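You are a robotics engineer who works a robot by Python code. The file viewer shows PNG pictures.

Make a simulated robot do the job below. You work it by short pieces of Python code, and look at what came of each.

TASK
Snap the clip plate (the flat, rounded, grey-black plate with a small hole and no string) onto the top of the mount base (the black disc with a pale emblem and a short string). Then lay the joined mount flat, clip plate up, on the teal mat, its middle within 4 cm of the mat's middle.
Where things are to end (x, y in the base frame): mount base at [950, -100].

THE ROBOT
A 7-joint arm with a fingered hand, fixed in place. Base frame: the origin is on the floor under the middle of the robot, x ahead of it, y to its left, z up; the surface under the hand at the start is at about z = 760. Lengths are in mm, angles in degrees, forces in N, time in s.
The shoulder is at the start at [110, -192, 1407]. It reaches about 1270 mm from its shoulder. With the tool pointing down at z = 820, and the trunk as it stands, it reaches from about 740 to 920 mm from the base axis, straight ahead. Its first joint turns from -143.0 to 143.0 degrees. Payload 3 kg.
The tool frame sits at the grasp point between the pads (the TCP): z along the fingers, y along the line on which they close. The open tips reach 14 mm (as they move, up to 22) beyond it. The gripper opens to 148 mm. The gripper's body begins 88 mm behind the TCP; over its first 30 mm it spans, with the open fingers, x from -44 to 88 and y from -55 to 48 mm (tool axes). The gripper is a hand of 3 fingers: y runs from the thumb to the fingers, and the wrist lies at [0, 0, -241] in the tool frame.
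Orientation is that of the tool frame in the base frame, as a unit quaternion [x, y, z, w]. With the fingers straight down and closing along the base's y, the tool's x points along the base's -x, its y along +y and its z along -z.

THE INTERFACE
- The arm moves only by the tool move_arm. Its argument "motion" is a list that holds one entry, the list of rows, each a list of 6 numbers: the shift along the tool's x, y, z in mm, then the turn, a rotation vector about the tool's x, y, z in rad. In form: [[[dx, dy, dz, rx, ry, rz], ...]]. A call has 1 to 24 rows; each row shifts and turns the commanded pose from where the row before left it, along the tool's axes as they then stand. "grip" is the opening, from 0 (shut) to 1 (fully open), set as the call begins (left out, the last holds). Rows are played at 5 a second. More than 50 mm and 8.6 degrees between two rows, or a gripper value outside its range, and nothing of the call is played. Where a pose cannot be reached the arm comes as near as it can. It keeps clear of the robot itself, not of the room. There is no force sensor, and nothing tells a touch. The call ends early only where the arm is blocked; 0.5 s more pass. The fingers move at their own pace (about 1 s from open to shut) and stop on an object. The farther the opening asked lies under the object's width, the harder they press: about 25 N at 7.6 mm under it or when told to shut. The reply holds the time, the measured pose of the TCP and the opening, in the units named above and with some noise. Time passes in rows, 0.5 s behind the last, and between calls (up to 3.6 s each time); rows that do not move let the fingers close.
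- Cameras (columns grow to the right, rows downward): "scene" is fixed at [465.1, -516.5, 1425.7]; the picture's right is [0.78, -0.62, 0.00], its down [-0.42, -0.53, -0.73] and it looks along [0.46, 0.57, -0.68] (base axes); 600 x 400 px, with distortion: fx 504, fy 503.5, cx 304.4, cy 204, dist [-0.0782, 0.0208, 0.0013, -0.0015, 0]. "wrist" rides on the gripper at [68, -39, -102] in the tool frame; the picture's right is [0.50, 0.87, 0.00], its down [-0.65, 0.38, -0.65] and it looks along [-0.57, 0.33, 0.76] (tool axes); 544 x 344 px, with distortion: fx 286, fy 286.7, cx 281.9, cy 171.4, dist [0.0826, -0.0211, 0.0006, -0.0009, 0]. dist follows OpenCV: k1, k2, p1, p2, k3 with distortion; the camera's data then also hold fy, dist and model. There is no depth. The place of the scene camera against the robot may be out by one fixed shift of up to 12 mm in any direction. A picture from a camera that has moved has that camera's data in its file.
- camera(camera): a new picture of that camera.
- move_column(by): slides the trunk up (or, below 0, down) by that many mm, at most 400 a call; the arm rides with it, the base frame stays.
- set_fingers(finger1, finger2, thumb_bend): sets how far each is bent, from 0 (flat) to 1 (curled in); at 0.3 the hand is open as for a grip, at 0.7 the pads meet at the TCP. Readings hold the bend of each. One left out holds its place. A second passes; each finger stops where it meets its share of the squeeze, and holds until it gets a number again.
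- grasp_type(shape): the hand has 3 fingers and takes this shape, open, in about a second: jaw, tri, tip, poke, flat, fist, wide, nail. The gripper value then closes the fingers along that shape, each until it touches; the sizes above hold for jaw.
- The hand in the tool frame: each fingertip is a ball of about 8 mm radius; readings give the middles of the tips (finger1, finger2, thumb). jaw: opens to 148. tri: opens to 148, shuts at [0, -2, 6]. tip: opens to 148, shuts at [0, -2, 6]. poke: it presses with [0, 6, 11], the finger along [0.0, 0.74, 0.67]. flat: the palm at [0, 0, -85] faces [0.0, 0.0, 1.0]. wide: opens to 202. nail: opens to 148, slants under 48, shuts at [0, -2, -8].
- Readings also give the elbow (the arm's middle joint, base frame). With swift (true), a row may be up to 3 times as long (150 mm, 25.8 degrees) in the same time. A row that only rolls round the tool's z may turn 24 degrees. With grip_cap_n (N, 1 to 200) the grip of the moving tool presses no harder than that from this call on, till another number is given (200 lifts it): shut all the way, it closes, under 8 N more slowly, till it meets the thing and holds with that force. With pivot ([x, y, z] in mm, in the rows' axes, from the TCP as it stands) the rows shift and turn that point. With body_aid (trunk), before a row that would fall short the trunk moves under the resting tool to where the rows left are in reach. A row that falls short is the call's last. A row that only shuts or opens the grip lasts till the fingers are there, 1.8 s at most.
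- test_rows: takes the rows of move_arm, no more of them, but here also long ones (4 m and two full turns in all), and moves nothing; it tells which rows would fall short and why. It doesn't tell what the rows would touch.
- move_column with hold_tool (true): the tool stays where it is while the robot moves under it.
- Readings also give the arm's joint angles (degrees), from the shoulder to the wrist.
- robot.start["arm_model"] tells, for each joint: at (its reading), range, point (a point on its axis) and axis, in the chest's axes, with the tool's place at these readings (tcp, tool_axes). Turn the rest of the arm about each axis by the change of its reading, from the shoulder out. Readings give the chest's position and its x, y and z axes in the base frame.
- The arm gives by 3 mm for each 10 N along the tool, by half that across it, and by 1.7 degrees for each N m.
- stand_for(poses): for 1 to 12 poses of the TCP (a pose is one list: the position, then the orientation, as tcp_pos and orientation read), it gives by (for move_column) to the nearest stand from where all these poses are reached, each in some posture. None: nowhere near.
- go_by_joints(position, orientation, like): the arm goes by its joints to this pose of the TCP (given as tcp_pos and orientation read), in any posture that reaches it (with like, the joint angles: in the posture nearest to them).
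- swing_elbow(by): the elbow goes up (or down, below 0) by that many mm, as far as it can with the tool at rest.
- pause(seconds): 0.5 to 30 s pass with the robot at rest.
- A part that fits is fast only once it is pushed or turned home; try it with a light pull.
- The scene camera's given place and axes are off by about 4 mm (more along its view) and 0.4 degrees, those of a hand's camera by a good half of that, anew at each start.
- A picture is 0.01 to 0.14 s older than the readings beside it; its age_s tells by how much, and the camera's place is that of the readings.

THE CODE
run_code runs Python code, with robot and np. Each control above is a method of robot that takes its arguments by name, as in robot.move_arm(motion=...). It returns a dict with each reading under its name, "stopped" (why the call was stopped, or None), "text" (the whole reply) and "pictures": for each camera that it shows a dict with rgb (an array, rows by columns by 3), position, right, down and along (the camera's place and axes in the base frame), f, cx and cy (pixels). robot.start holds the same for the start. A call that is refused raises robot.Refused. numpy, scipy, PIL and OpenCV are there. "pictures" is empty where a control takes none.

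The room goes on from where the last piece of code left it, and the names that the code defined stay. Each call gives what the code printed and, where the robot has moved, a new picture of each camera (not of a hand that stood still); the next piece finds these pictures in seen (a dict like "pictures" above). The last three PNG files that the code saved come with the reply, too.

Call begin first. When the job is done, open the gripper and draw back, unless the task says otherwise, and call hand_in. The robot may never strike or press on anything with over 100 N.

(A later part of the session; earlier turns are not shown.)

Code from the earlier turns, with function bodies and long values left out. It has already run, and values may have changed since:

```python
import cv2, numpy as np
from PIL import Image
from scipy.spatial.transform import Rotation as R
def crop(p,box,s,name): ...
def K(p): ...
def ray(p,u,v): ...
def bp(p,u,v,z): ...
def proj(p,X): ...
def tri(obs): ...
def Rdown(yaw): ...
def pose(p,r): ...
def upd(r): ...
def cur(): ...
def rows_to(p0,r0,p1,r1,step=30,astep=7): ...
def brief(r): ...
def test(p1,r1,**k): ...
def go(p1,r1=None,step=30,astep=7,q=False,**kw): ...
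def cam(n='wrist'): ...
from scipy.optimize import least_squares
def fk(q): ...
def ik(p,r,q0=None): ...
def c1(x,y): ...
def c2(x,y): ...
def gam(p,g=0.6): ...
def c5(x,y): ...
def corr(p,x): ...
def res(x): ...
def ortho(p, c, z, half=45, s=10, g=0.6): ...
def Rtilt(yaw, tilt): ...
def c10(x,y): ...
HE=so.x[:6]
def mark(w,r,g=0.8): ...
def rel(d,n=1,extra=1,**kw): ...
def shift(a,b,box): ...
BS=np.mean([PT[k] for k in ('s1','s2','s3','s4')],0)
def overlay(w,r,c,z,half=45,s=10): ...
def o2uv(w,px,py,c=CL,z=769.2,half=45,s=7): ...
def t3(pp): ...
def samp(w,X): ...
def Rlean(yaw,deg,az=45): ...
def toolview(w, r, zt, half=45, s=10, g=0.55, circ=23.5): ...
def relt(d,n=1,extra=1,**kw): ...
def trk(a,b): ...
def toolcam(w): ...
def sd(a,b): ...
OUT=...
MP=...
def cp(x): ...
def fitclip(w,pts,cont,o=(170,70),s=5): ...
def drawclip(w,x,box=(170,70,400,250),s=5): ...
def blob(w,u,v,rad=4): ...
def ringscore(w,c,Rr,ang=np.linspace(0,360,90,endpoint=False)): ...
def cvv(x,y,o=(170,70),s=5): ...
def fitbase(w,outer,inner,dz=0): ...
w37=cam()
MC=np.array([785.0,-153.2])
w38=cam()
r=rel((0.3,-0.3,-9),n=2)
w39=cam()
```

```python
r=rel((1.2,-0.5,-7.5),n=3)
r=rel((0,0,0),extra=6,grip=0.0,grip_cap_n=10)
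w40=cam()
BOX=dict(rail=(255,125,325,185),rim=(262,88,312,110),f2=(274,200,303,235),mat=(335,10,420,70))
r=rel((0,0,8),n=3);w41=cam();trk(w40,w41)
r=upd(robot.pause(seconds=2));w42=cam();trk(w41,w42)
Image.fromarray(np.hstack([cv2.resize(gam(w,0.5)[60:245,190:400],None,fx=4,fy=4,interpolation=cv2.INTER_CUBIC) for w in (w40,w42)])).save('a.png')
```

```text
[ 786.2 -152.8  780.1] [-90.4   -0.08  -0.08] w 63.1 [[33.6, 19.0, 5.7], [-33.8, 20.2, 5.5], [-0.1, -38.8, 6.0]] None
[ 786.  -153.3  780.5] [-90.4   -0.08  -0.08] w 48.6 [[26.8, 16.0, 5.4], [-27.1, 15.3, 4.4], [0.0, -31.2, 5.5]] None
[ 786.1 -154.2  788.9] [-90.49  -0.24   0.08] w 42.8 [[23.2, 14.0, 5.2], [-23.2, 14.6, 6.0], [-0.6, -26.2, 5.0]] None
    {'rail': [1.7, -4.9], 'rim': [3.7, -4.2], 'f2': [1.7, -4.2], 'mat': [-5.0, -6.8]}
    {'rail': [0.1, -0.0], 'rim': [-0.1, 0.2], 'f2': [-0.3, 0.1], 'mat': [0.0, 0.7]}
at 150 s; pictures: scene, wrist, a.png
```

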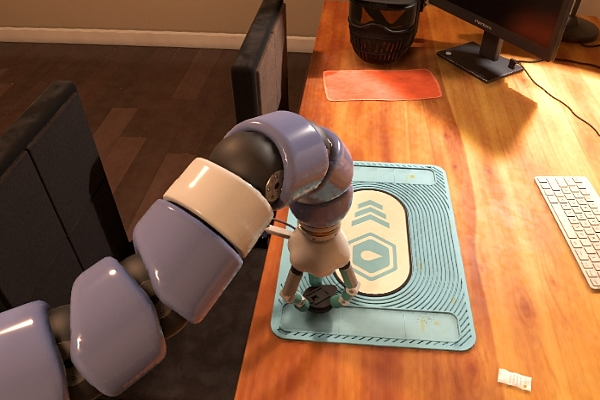

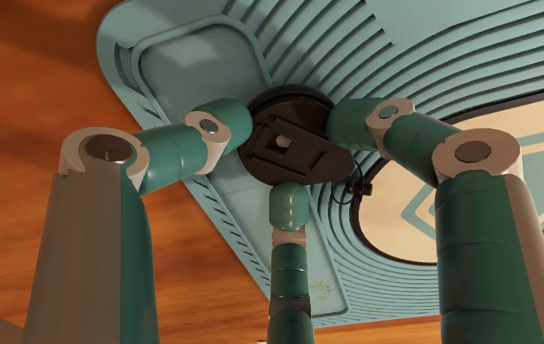

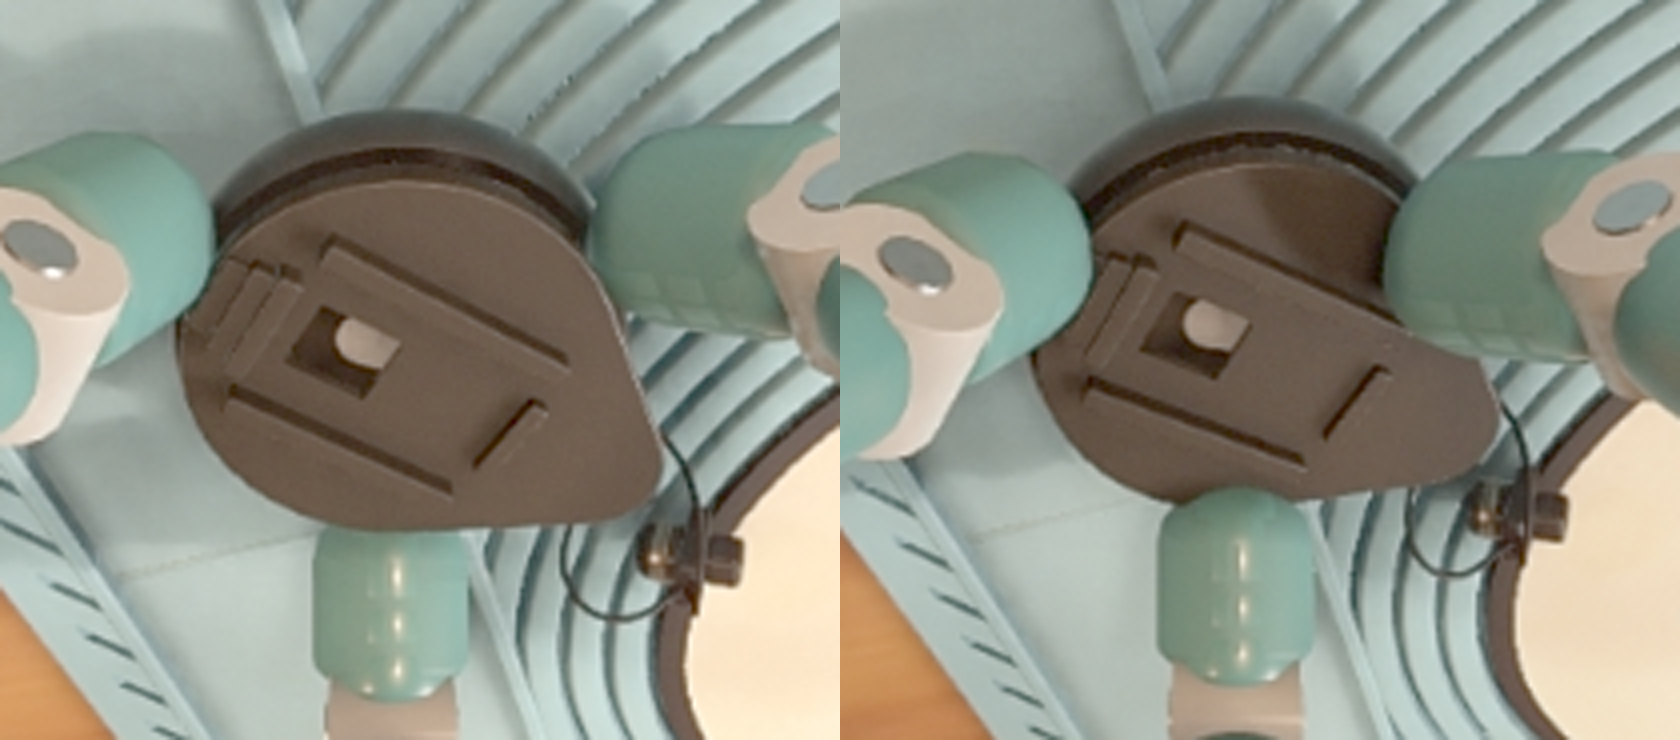

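```python
r=rel((0,0,-5),n=2)
r=rel((0,0,0),extra=6,grip=0.42)
r=upd(robot.pause(seconds=1));print(r['grip_width'],r['fingertips'])
BOX=dict(rail=(255,125,325,185),th=(180,88,225,125),f1=(360,88,400,130),f2=(274,200,303,235),mat=(335,10,420,70))
wa=cam()
for d in (-3,-1.5,-1.5):
    r=rel((0,0,d));w=cam();trk(wa,w);wa=w
Image.fromarray(toolview(w,r,r['tcp_pos'][2]-777.5,circ=23.7)).save('b.png')
```

```text
[ 785.8 -152.9  787.3] [-90.65  -0.16   0.16] w 41.4 [[22.3, 12.5, 4.5], [-24.4, 13.1, 5.1], [0.6, -21.9, 4.4]] None
[ 786.3 -153.4  784.3] [-90.49   0.    -0.16] w 62.5 [[34.1, 19.8, 5.6], [-33.8, 20.2, 5.7], [0.4, -38.8, 5.6]] None
62.5 [[34.1, 19.8, 5.6], [-33.8, 20.2, 5.7], [0.4, -38.8, 5.6]]
[ 786.2 -153.5  781.6] [-90.57   0.    -0.16] w 62.5 [[34.1, 19.8, 5.6], [-33.8, 20.2, 5.7], [0.4, -38.8, 5.6]] None
    {'rail': [0.3, 4.0], 'th': [-0.1, -0.0], 'f1': [0.1, -0.0], 'f2': [-0.1, 0.3], 'mat': [2.5, 2.1]}
[ 785.4 -153.1  779.1] [-90.49   0.    -0.16] w 62.5 [[34.1, 19.8, 5.6], [-33.8, 20.2, 5.7], [0.4, -38.8, 5.6]] None
    {'rail': [0.1, 1.1], 'th': [-0.1, -0.0], 'f1': [-0.0, 0.1], 'f2': [-0.0, 0.1], 'mat': [0.9, 0.4]}
[ 787.9 -153.5  779. ] [-90.49  -0.24   0.24] w 62.6 [[34.1, 19.8, 5.6], [-33.8, 20.2, 5.7], [0.4, -38.8, 5.6]] None
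    {'rail': [-0.7, 1.0], 'th': [-0.1, -0.0], 'f1': [0.2, 0.2], 'f2': [-0.0, 0.1], 'mat': [-0.7, 0.6]}
at 155 s; pictures: scene, wrist, b.png
```

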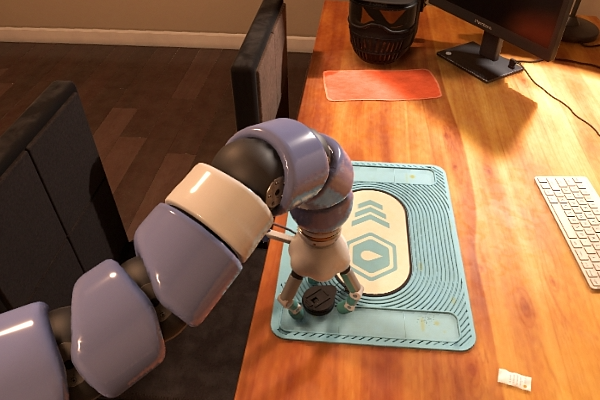

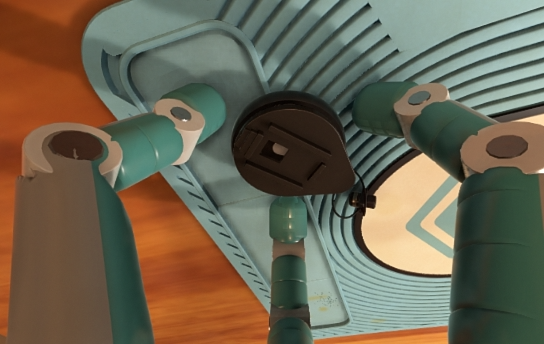

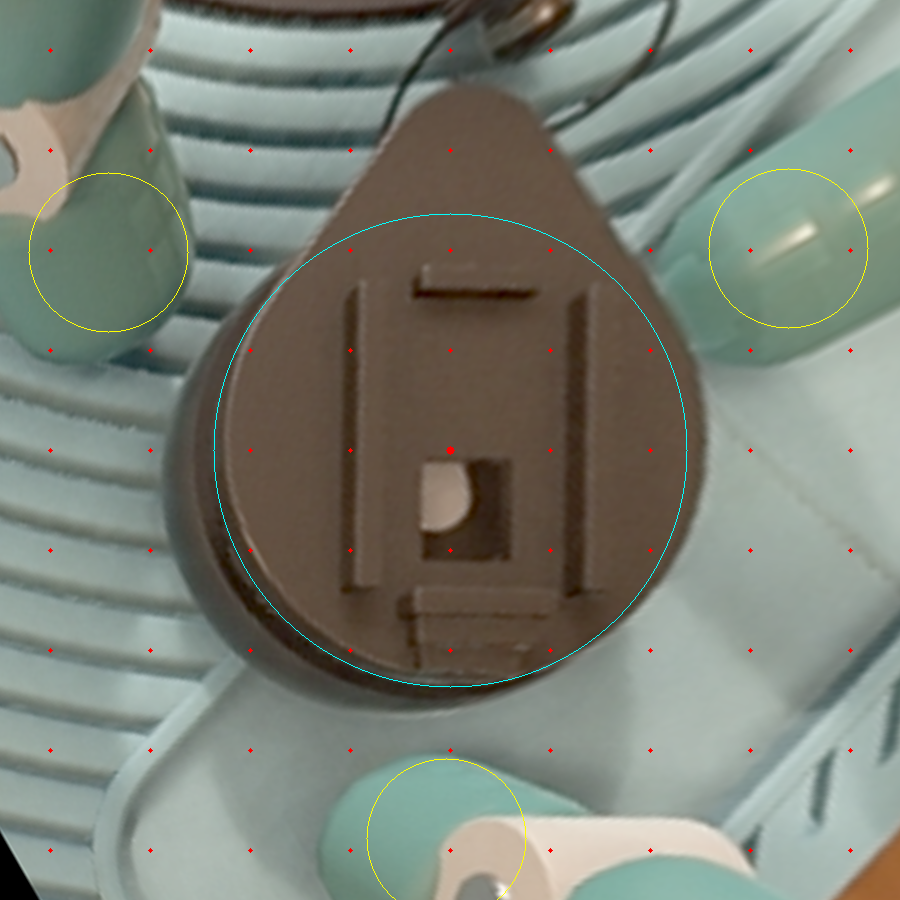

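```python
r=rel((0.3,-1.0,0))
r=rel((0,0,0),extra=6,grip=0.0,grip_cap_n=10)
wa=cam();ims=[wa]
for i in range(3):
    r=upd(robot.pause(seconds=1));print(r['grip_width'],r['bend'],r['fingertips']);w=cam();trk(wa,w);wa=w
ims.append(w)
Image.fromarray(np.hstack([cv2.resize(gam(w,0.5)[60:245,190:400],None,fx=4,fy=4,interpolation=cv2.INTER_CUBIC) for w in ims])).save('a.png')
```

```text
[ 787.8 -153.6  778.7] [-90.49  -0.24   0.24] w 62.9 [[33.5, 19.0, 5.2], [-33.8, 20.2, 5.7], [0.4, -38.8, 5.6]] None
[ 788.1 -153.2  778.9] [-90.49  -0.24   0.24] w 48.6 [[29.9, 16.1, 5.6], [-26.6, 16.0, 5.6], [-0.1, -29.5, 4.4]] None
48.6 [0.56, 0.58, 0.58] [[29.9, 16.1, 5.6], [-26.6, 16.0, 5.6], [-0.1, -29.5, 4.4]]
    {'rail': [-0.0, -0.0], 'th': [-0.0, -0.0], 'f1': [-0.0, -0.1], 'f2': [-0.0, 0.0], 'mat': [0.1, -0.1]}
48.6 [0.56, 0.58, 0.58] [[29.9, 16.1, 5.6], [-26.6, 16.0, 5.6], [-0.1, -29.5, 4.4]]
    {'rail': [0.3, 0.1], 'th': [0.1, 0.1], 'f1': [0.2, 0.1], 'f2': [0.7, -0.0], 'mat': [0.4, -0.0]}
48.6 [0.56, 0.58, 0.58] [[29.9, 16.1, 5.6], [-26.6, 16.0, 5.6], [-0.1, -29.5, 4.4]]
    {'rail': [-0.1, 0.0], 'th': [-0.0, -0.0], 'f1': [-0.1, 0.0], 'f2': [0.0, 0.0], 'mat': [0.1, -0.1]}
at 161 s; pictures: scene, wrist, a.png
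```

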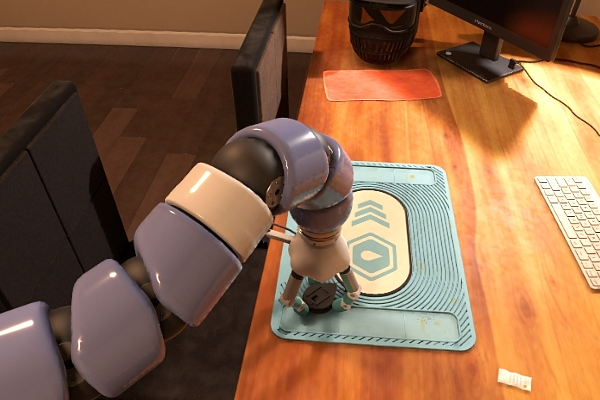

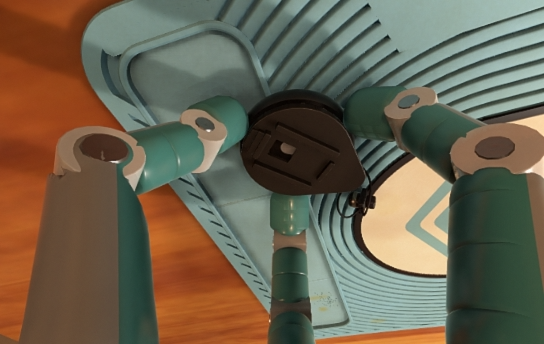

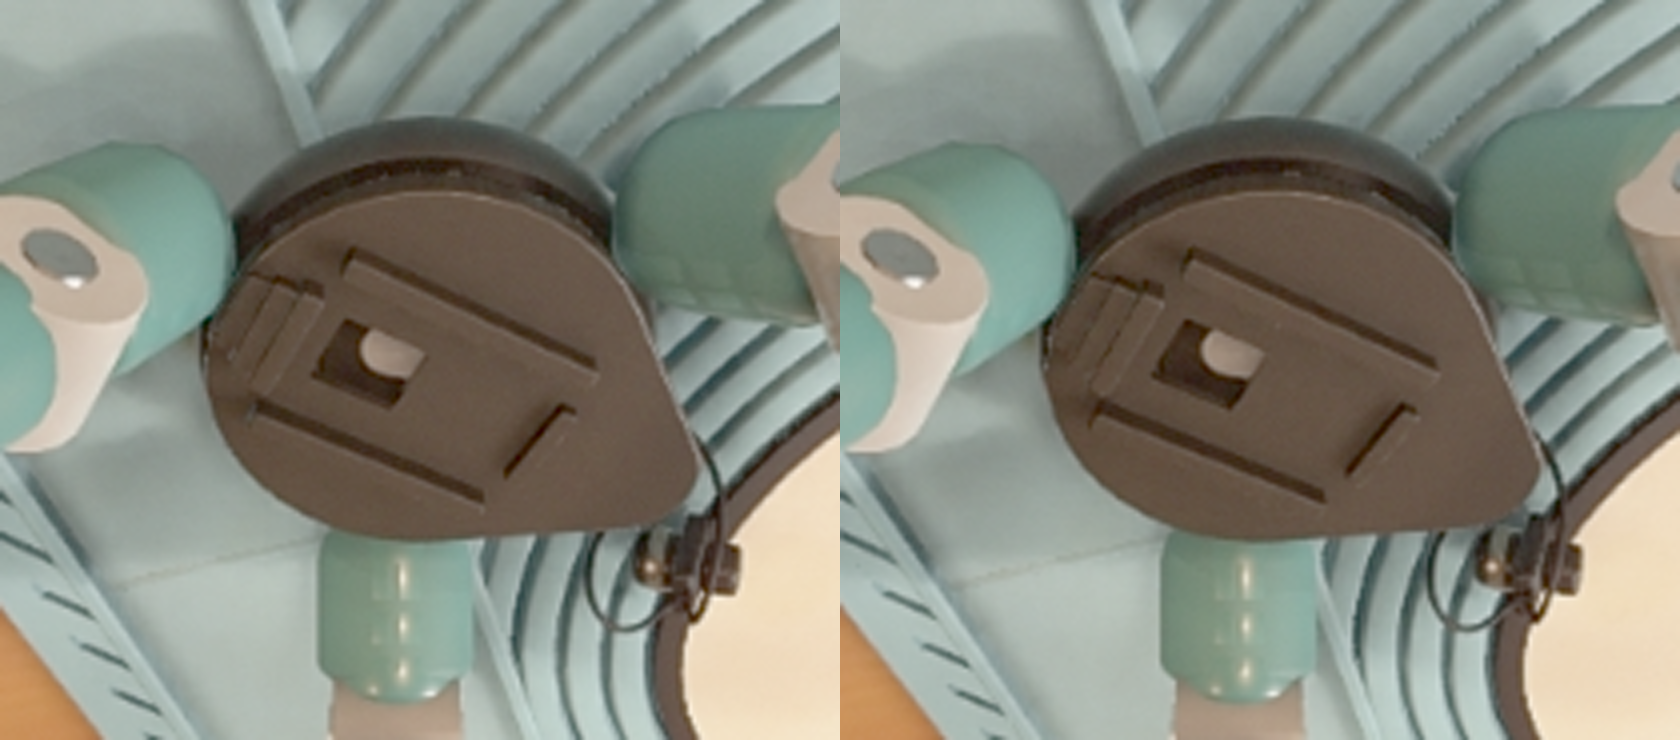

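```python
BOX=dict(rail=(270,125,335,180),f1=(350,92,390,130),f2=(274,200,303,235),mat=(335,10,420,70))
w43=wa
for d in (2,2,2,3):
    r=rel((0,0,d),n=2);w=cam();trk(w43,w)
w44=w
Image.fromarray(np.hstack([cv2.resize(gam(w,0.5)[60:245,190:400],None,fx=4,fy=4,interpolation=cv2.INTER_CUBIC) for w in (w43,w44)])).save('a.png')
```

```text
[ 787.4 -154.8  778.7] [-90.49  -0.08   0.08] w 48.6 [[30.2, 17.8, 6.5], [-26.6, 16.0, 5.6], [-0.1, -29.5, 4.4]] None
    {'rail': [0.1, -0.3], 'f1': [-0.1, -0.0], 'f2': [0.3, -0.1], 'mat': [2.7, -1.6]}
[ 787.7 -155.5  781.9] [-90.49   0.    -0.16] w 48.2 [[30.2, 17.8, 6.5], [-26.6, 16.0, 5.6], [-0.1, -29.5, 4.4]] None
    {'rail': [-0.2, -0.1], 'f1': [-0.5, 0.3], 'f2': [0.1, -0.1], 'mat': [2.4, -4.2]}
[ 785.8 -155.   783.5] [-90.49   0.    -0.16] w 48.4 [[29.2, 17.9, 6.1], [-26.6, 16.0, 5.6], [-0.1, -29.5, 4.4]] None
    {'rail': [-0.3, 0.1], 'f1': [-0.5, 2.2], 'f2': [-0.8, 0.1], 'mat': [0.9, -6.6]}
[ 785.6 -154.7  785.8] [-90.49   0.    -0.16] w 48.4 [[30.2, 17.4, 6.8], [-26.6, 16.0, 5.6], [-0.1, -29.5, 4.4]] None
    {'rail': [-0.3, -0.0], 'f1': [-0.5, 1.9], 'f2': [-0.6, 0.1], 'mat': [-2.9, -8.9]}
at 164 s; pictures: scene, wrist, a.png
```

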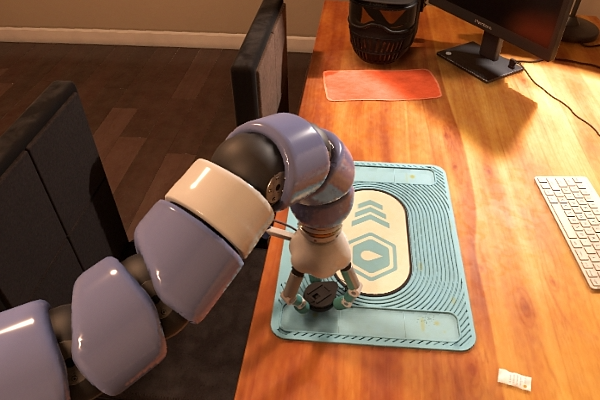

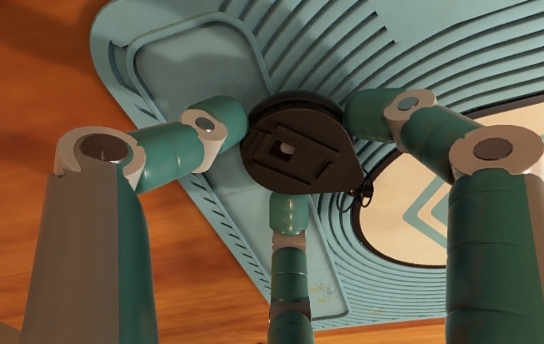

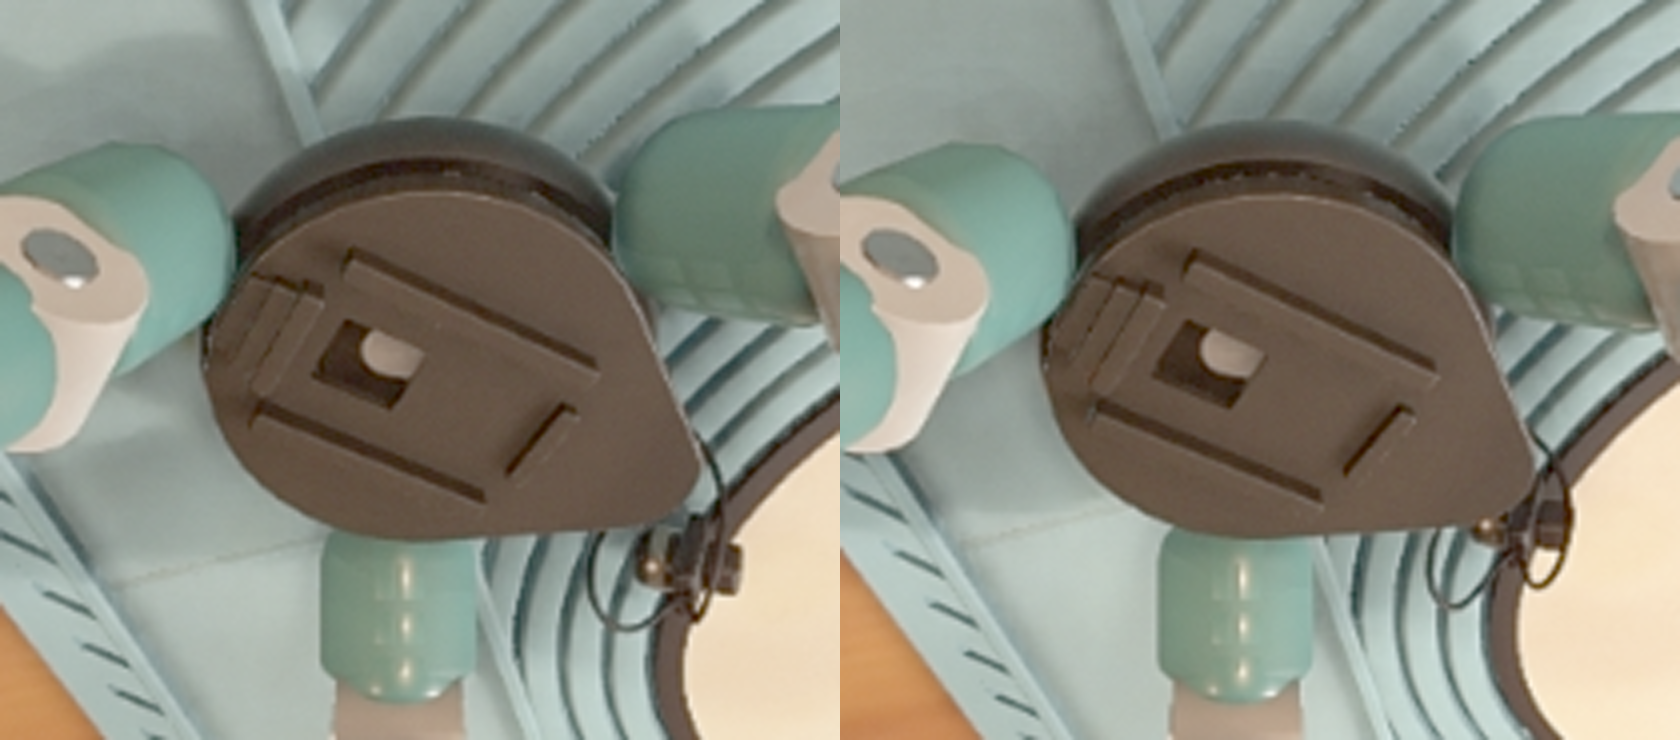

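```python
test((792,-153,828),Rdown(-90.5),step=8)
r=go((792,-153,828),Rdown(-90.5),step=7);print(r['fingertips'])
w=cam();trk(w43,w);w45=w
s1=cam('scene')
crop(gam(w,0.5),(190,60,420,260),4,'a.png');crop(gam(s1,0.6),(260,230,400,330),8,'b.png')
```

```text
every row is in reach
fingertips at the last pose, as now bent (base frame): [[812.0, -123.0, 823.0], [809.0, -180.0, 823.0], [764.0, -152.0, 823.0]]
t 165.8 p [ 793.7 -154.1  828.3] ypr [-90.65   0.    -0.16] w 48.4 stop None J [-35.9, 12.9, 30.0, 17.1, 48.6, -38.6, 15.7] chestz 1375.3
[[30.2, 17.4, 6.8], [-26.6, 16.0, 5.6], [-0.1, -29.5, 4.4]]
    {'rail': [-0.4, -0.3], 'f1': [-0.4, 1.5], 'f2': [-0.2, -0.2], 'mat': [11.3, 12.7]}
at 166 s; pictures: scene, wrist, a.png, b.png
```

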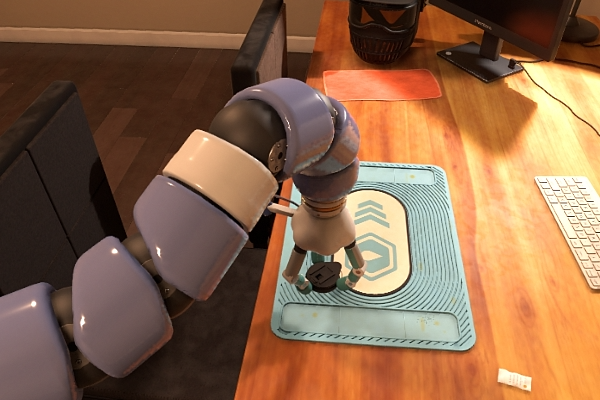

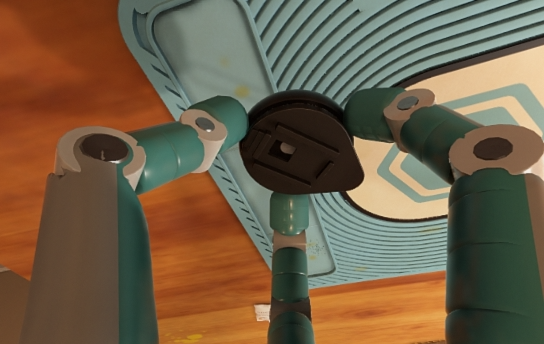

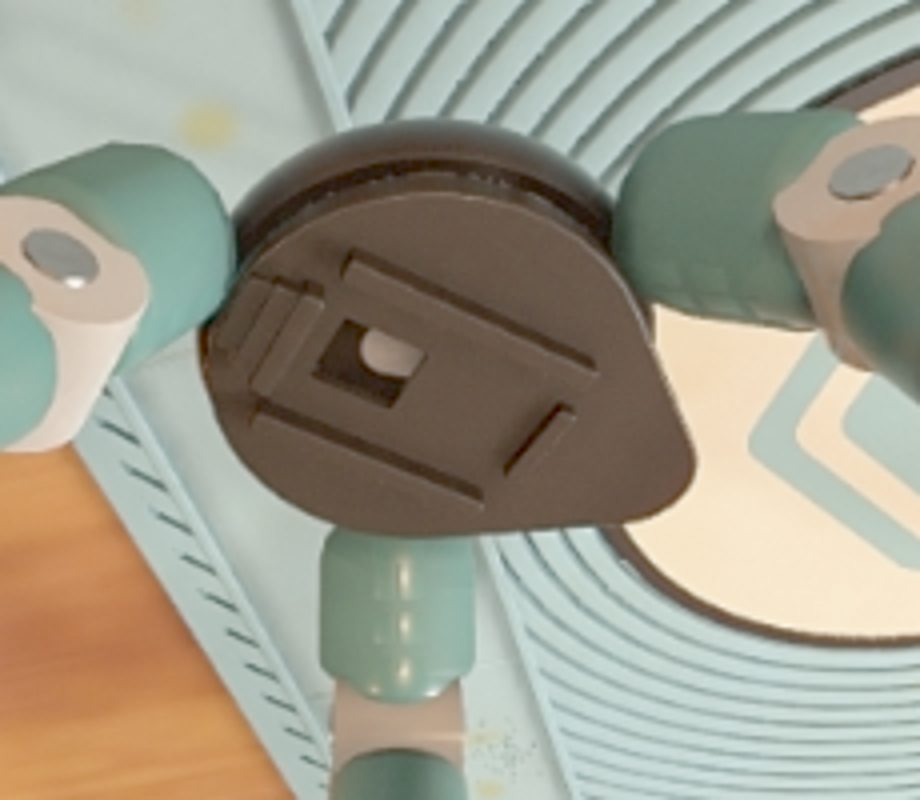

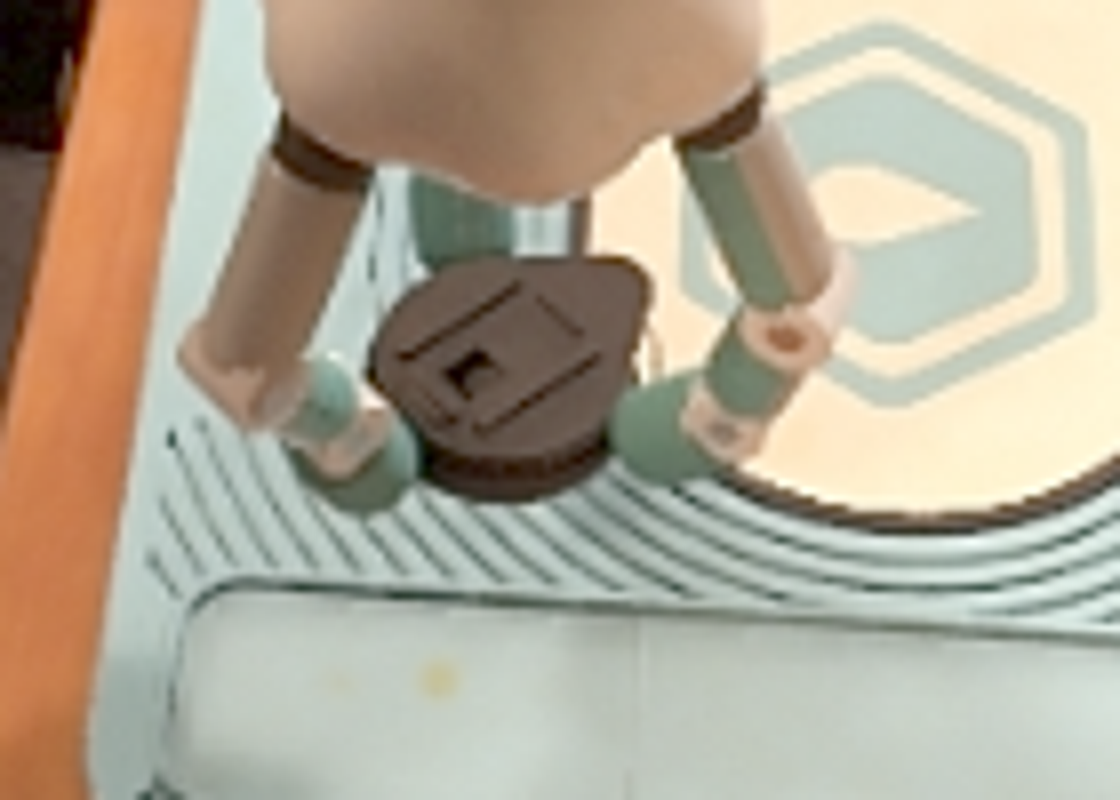

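```python
test((885,-120,828),Rdown(-90.5),step=12)
r=go((885,-120,828),Rdown(-90.5),step=10);print(r['elbow'],r['fingertips'])
w=cam();trk(w43,w)
if r['grip_width']>46:
    r=upd(robot.move_column(by=-90,hold_tool=True));brief(r);print(r['elbow'])
    w=cam();trk(w43,w)
    test((960,-100,828),Rdown(-90.5),step=8)
```

```text
every row is in reach
fingertips at the last pose, as now bent (base frame): [[902.0, -89.0, 823.0], [901.0, -146.0, 824.0], [855.0, -119.0, 824.0]]
t 171.0 p [ 883.6 -121.2  828.4] ypr [-90.73  -0.16   0.32] w 21.2 stop None J [-38.4, 22.6, 22.6, 6.0, 16.0, -32.4, -1.8] chestz 1376.3
[623.1, -110.3, 1153.1] [[17.6, 9.7, 5.5], [-15.7, 9.5, 6.4], [-0.3, -17.9, 6.0]]
    {'rail': [-11.1, 22.5], 'f1': [-17.6, -9.6], 'f2': [-0.6, -18.8], 'mat': [16.8, 11.9]}
at 171 s; pictures: scene, wrist
```

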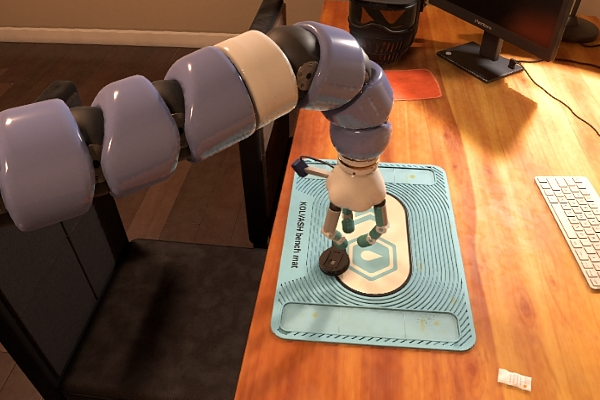

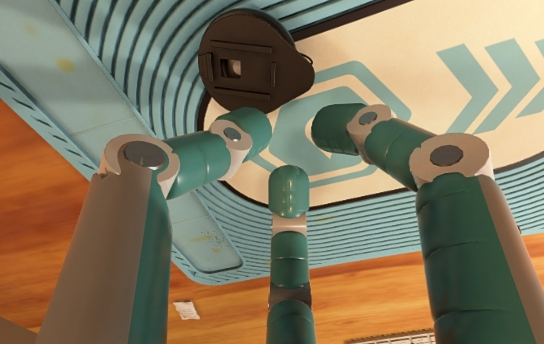

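```python
w=seen['wrist'];c=bp(corr(w,HE),240,62,777);print(c)
r=go((c[0]+3,c[1]+8,825),Rdown(-90.5),step=12,grip=1.0,grip_cap_n=200)
r=upd(robot.pause(seconds=0.5));w46=cam()
test((c[0]-5,c[1]-8,822),Rdown(10))
r=go((c[0]-5,c[1]-8,822),Rdown(10));r=upd(robot.pause(seconds=0.5));w47=cam()
Image.fromarray(np.hstack([ortho(corr(w,HE),c,777,60,7,0.5) for w in (w46,w47)])).save('a.png')
```

```text
[ 852.52 -111.09  777.  ]
t 172.8 p [ 856.5 -102.4  824.1] ypr [-90.49   0.16   0.16] w 146.7 stop None J [-51.1, 23.0, 29.4, 3.8, 18.0, -31.2, -4.1] chestz 1374.2
every row is in reach
fingertips at the last pose, as now bent (base frame): [[771.0, -91.0, 816.0], [911.0, -66.0, 817.0], [862.0, -200.0, 817.0]]
t 176.9 p [ 848.5 -119.   822.1] ypr [ 9.87 -0.12 -0.1 ] w 148.1 stop None J [-44.9, 18.5, 28.0, 9.5, 28.9, -35.0, -97.5] chestz 1374.7
at 177 s; pictures: scene, wrist, a.png
```

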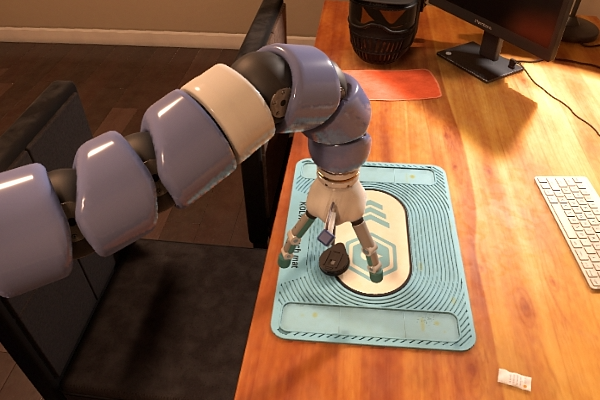

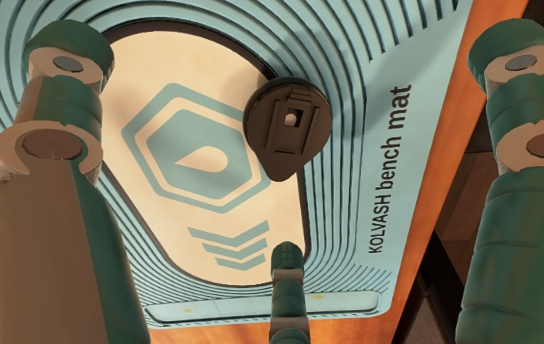

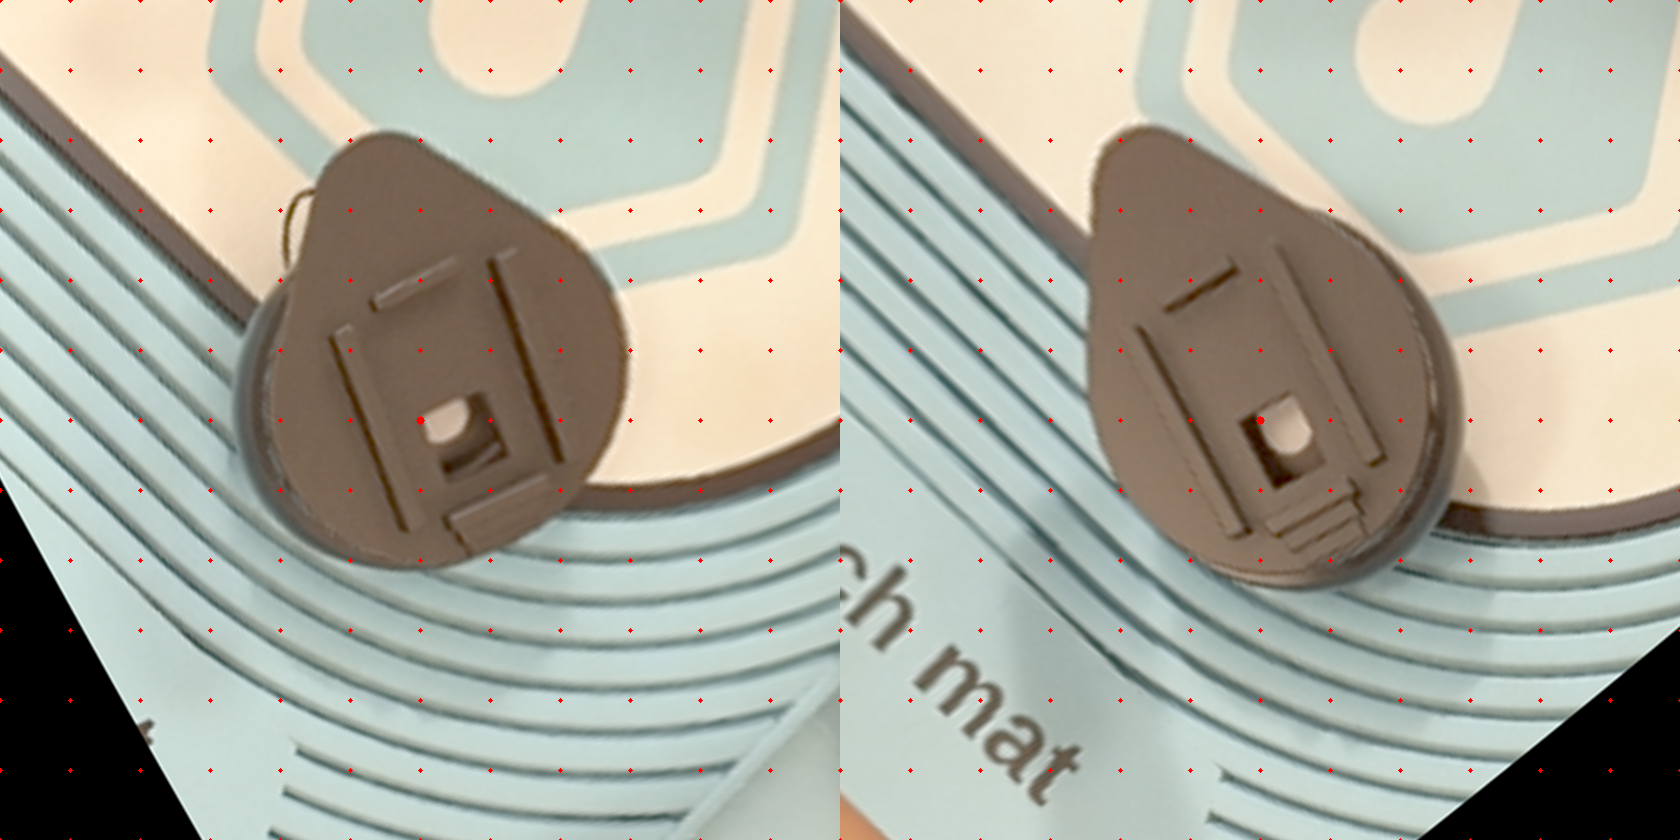

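```python
def fitworld(views,x0):
    # views: (cam, [(model point, uv)], [contour uv])
    def f(x):
        Mw=R.from_rotvec(np.radians(x[3:])).as_matrix();e=[]
        for p,pts_,cont in views:
            for m,uv in pts_: e+=list((proj(p,Mw@np.array(m,float)+x[:3])[0]-uv)/2)
            o_=Mw.T@(p['position']-x[:3])
            for uv in cont:
                d=Mw.T@ray(p,*uv);X=o_-d*o_[2]/d[2];e.append(sd(X[0],X[1]))
        return e
    s_=least_squares(f,x0);Mw=R.from_rotvec(np.radians(s_.x[3:])).as_matrix()
    print('pos',s_.x[:3],'normal',Mw[:,2],'tilt',np.degrees(np.arccos(Mw[2,2])).round(1),'yaw',np.degrees(np.arctan2(Mw[1,0],Mw[0,0])).round(1),'rms',np.sqrt(np.mean(s_.fun**2)).round(2));return s_.x,Mw
def drawworld(w,x,s=5,g=0.5,hw=80):
    p=corr(w,HE);Mw=R.from_rotvec(np.radians(x[3:])).as_matrix();u,v=proj(p,x[:3])[0].astype(int);box=np.array([u-hw,v-hw,u+hw,v+hw])
    im=np.array(Image.fromarray(gam(w,g)).crop(tuple(box)).resize((2*hw*s,2*hw*s),Image.BICUBIC))
    T=lambda X:((proj(p,X@Mw.T+x[:3])-box[:2]+.5)*s).astype(np.int32)
    cv2.polylines(im,[T(OUT),T(MP[:4])],True,(0,255,255),1);return im
A=lambda x,y:o2uv(w46,x,y,c,777,60,7);B=lambda x,y:o2uv(w47,x-840,y,c,777,60,7)
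V=[(corr(w46,HE),[(MP[0],A(446,476)),(MP[1],A(417,418)),(MP[2],A(485,390)),(MP[3],A(510,453)),(MP[4],A(404,531)),(MP[5],A(330,337)),(MP[6],A(556,463)),(MP[7],A(489,262))],[A(*q) for q in [(385,131),(440,148),(520,200),(590,262),(630,360),(605,465),(320,175),(298,270),(272,410),(305,510),(400,560)]]),
   (corr(w47,HE),[(MP[0],B(1276,490)),(MP[1],B(1238,423)),(MP[2],B(1295,391)),(MP[3],B(1326,457)),((-15,9.9,0),B(1249,532)),((14.8,9.9,0),B(1141,326)),((-15,-11.9,0),B(1385,460))],[B(*q) for q in [(1140,126),(1098,165),(1090,280),(1092,410),(1140,510),(1220,565),(1200,146),(1290,200),(1400,300),(1430,400)]])]
XW,MW=fitworld(V,[858,-112,783,0,0,20])
r=go((c[0]+8,c[1]+5,825),Rdown(-100))
print(r['elbow']);test((c[0]+12,c[1]+5,825),Rdown(-170))
Image.fromarray(np.hstack([drawworld(w,XW) for w in (w46,w47)])).save('a.png')
```

```text
pos [ 854.7  -112.59  781.75] normal [-0.24  0.06  0.97] tilt 14.1 yaw 26.0 rms 0.61
t 181.2 p [ 859.3 -106.2  825.7] ypr [-99.98  -0.06  -0.25] w 148.1 stop None J [-50.0, 27.7, 28.8, -1.4, 5.5, -26.9, 1.6] chestz 1372.8
[614.2, -69.4, 1206.9]
every row is in reach
fingertips at the last pose, as now bent (base frame): [[943.0, -134.0, 819.0], [803.0, -159.0, 819.0], [851.0, -25.0, 819.0]]
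at 181 s; pictures: scene, wrist, a.png
```

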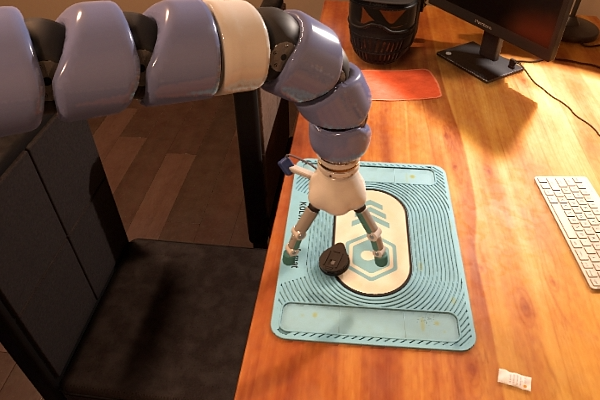

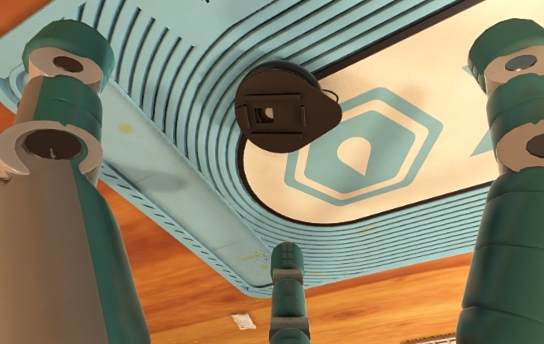

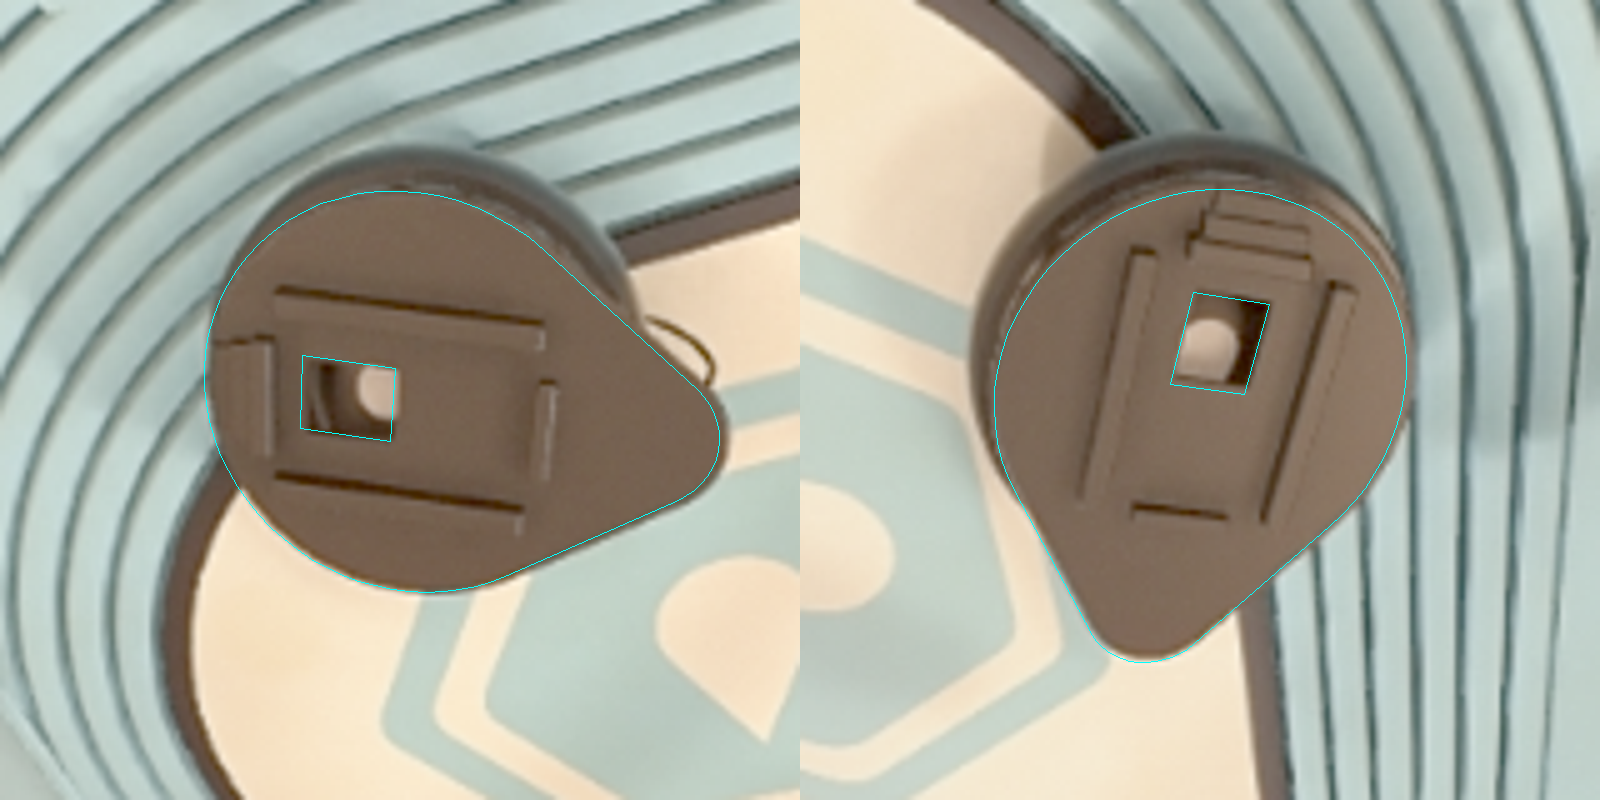

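```python
r=go((880,-110,845),Rdown(-65))
r=upd(robot.move_column(by=-90,hold_tool=True));brief(r);print(r['elbow'])
r=upd(robot.move_column(by=-70,hold_tool=True));brief(r);print(r['elbow'])
print(robot.test_rows(motion=[rows_to(*cur(),(850,-113,780),Rdown(-65),step=30)+rows_to(np.array([850,-113,780.]),Rdown(-65),(955,-100,776),Rdown(25),step=10)])['text'])
```

```text
t 182.9 p [ 881.4 -109.6  845.4] ypr [-64.84   0.06  -0.1 ] w 148.1 stop None J [-44.4, 26.2, 25.4, 1.8, 8.7, -29.9, -31.2] chestz 1372.8
t 184.8 p [ 881.3 -109.8  845.2] ypr [-64.84   0.1    0.06] w 148.1 stop None J [-47.8, 26.8, 28.2, 4.5, 8.3, -34.1, -31.6] chestz 1288.5
[618.5, -79.4, 1152.4]
t 186.6 p [ 881.5 -109.1  845.4] ypr [-64.84   0.    -0.  ] w 148.1 stop None J [-47.2, 27.8, 28.1, 6.5, 5.8, -37.3, -31.8] chestz 1214.2
[617.2, -78.2, 1114.3]
would fall short: row 16 (row 16: the arm can't take that pose from this posture; short by 4.0 mm and 3.0 degrees; the last pose is in reach with the trunk moved by -50.0 mm; with body_aid the robot looks for a place from which the rows are in reach)
fingertips at the last pose, as now bent (base frame): [[873.0, -93.0, 770.0], [1001.0, -33.0, 770.0], [989.0, -175.0, 770.0]]
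at 187 s; pictures: scene, wrist
```

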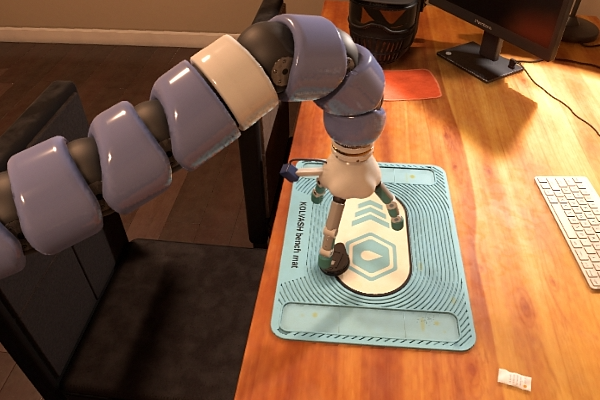

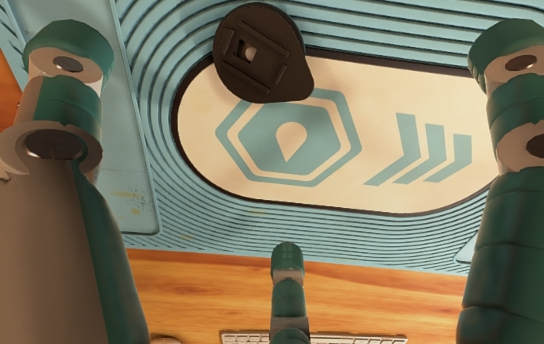

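```python
RG=Rlean(-50,11,az=-14)
n=RG.apply([0,0,-1]);print(n,RG.apply([[33,19,5.6],[-33,19,5.6],[0,-38,5.6]]))
BALL=XW[:3]-MW[:,2]*4.2   # middle of the ball plane
TG=BALL+n*5.6;print(TG)
test(TG+n*22,RG,step=15)
r=go(TG+n*22,RG,step=15,grip=0.42)
r=upd(robot.pause(seconds=1.5));brief(r);print(r['fingertips'])
w48=cam();crop(gam(w48,0.5),(170,60,400,240),5,'a.png')
p0,r0=cur();tl=r0.inv().apply(XW[:3]-p0);print(tl)
Image.fromarray(toolview(w48,r,tl[2],circ=23.7)).save('b.png')
```

```text
[-0.19  0.05  0.98] [[ -5.34  37.16  -8.46]
 [ 36.13 -13.16   1.73]
 [-27.67 -24.78  -9.76]]
[ 854.66 -112.6   783.18]
every row is in reach
fingertips at the last pose, as now bent (base frame): [[837.0, -32.0, 792.0], [927.0, -140.0, 814.0], [789.0, -165.0, 789.0]]
t 188.7 p [ 848.9 -112.5  805.1] ypr [-50.3  -10.75  -2.77] w 53.2 stop None J [-49.3, 16.1, 36.7, 15.7, 44.9, -38.5, -26.4] chestz 1213.9
t 190.2 p [ 850.7 -112.8  804.1] ypr [-50.3  -10.75  -2.77] w 62.6 stop None J [-49.3, 16.1, 36.7, 15.7, 44.9, -38.5, -26.5] chestz 1213.9
[[33.8, 18.7, 4.8], [-34.1, 20.2, 5.6], [-0.6, -39.4, 6.6]]
[ 1.14  0.65 22.67]
at 190 s; pictures: scene, wrist, a.png, b.png
```

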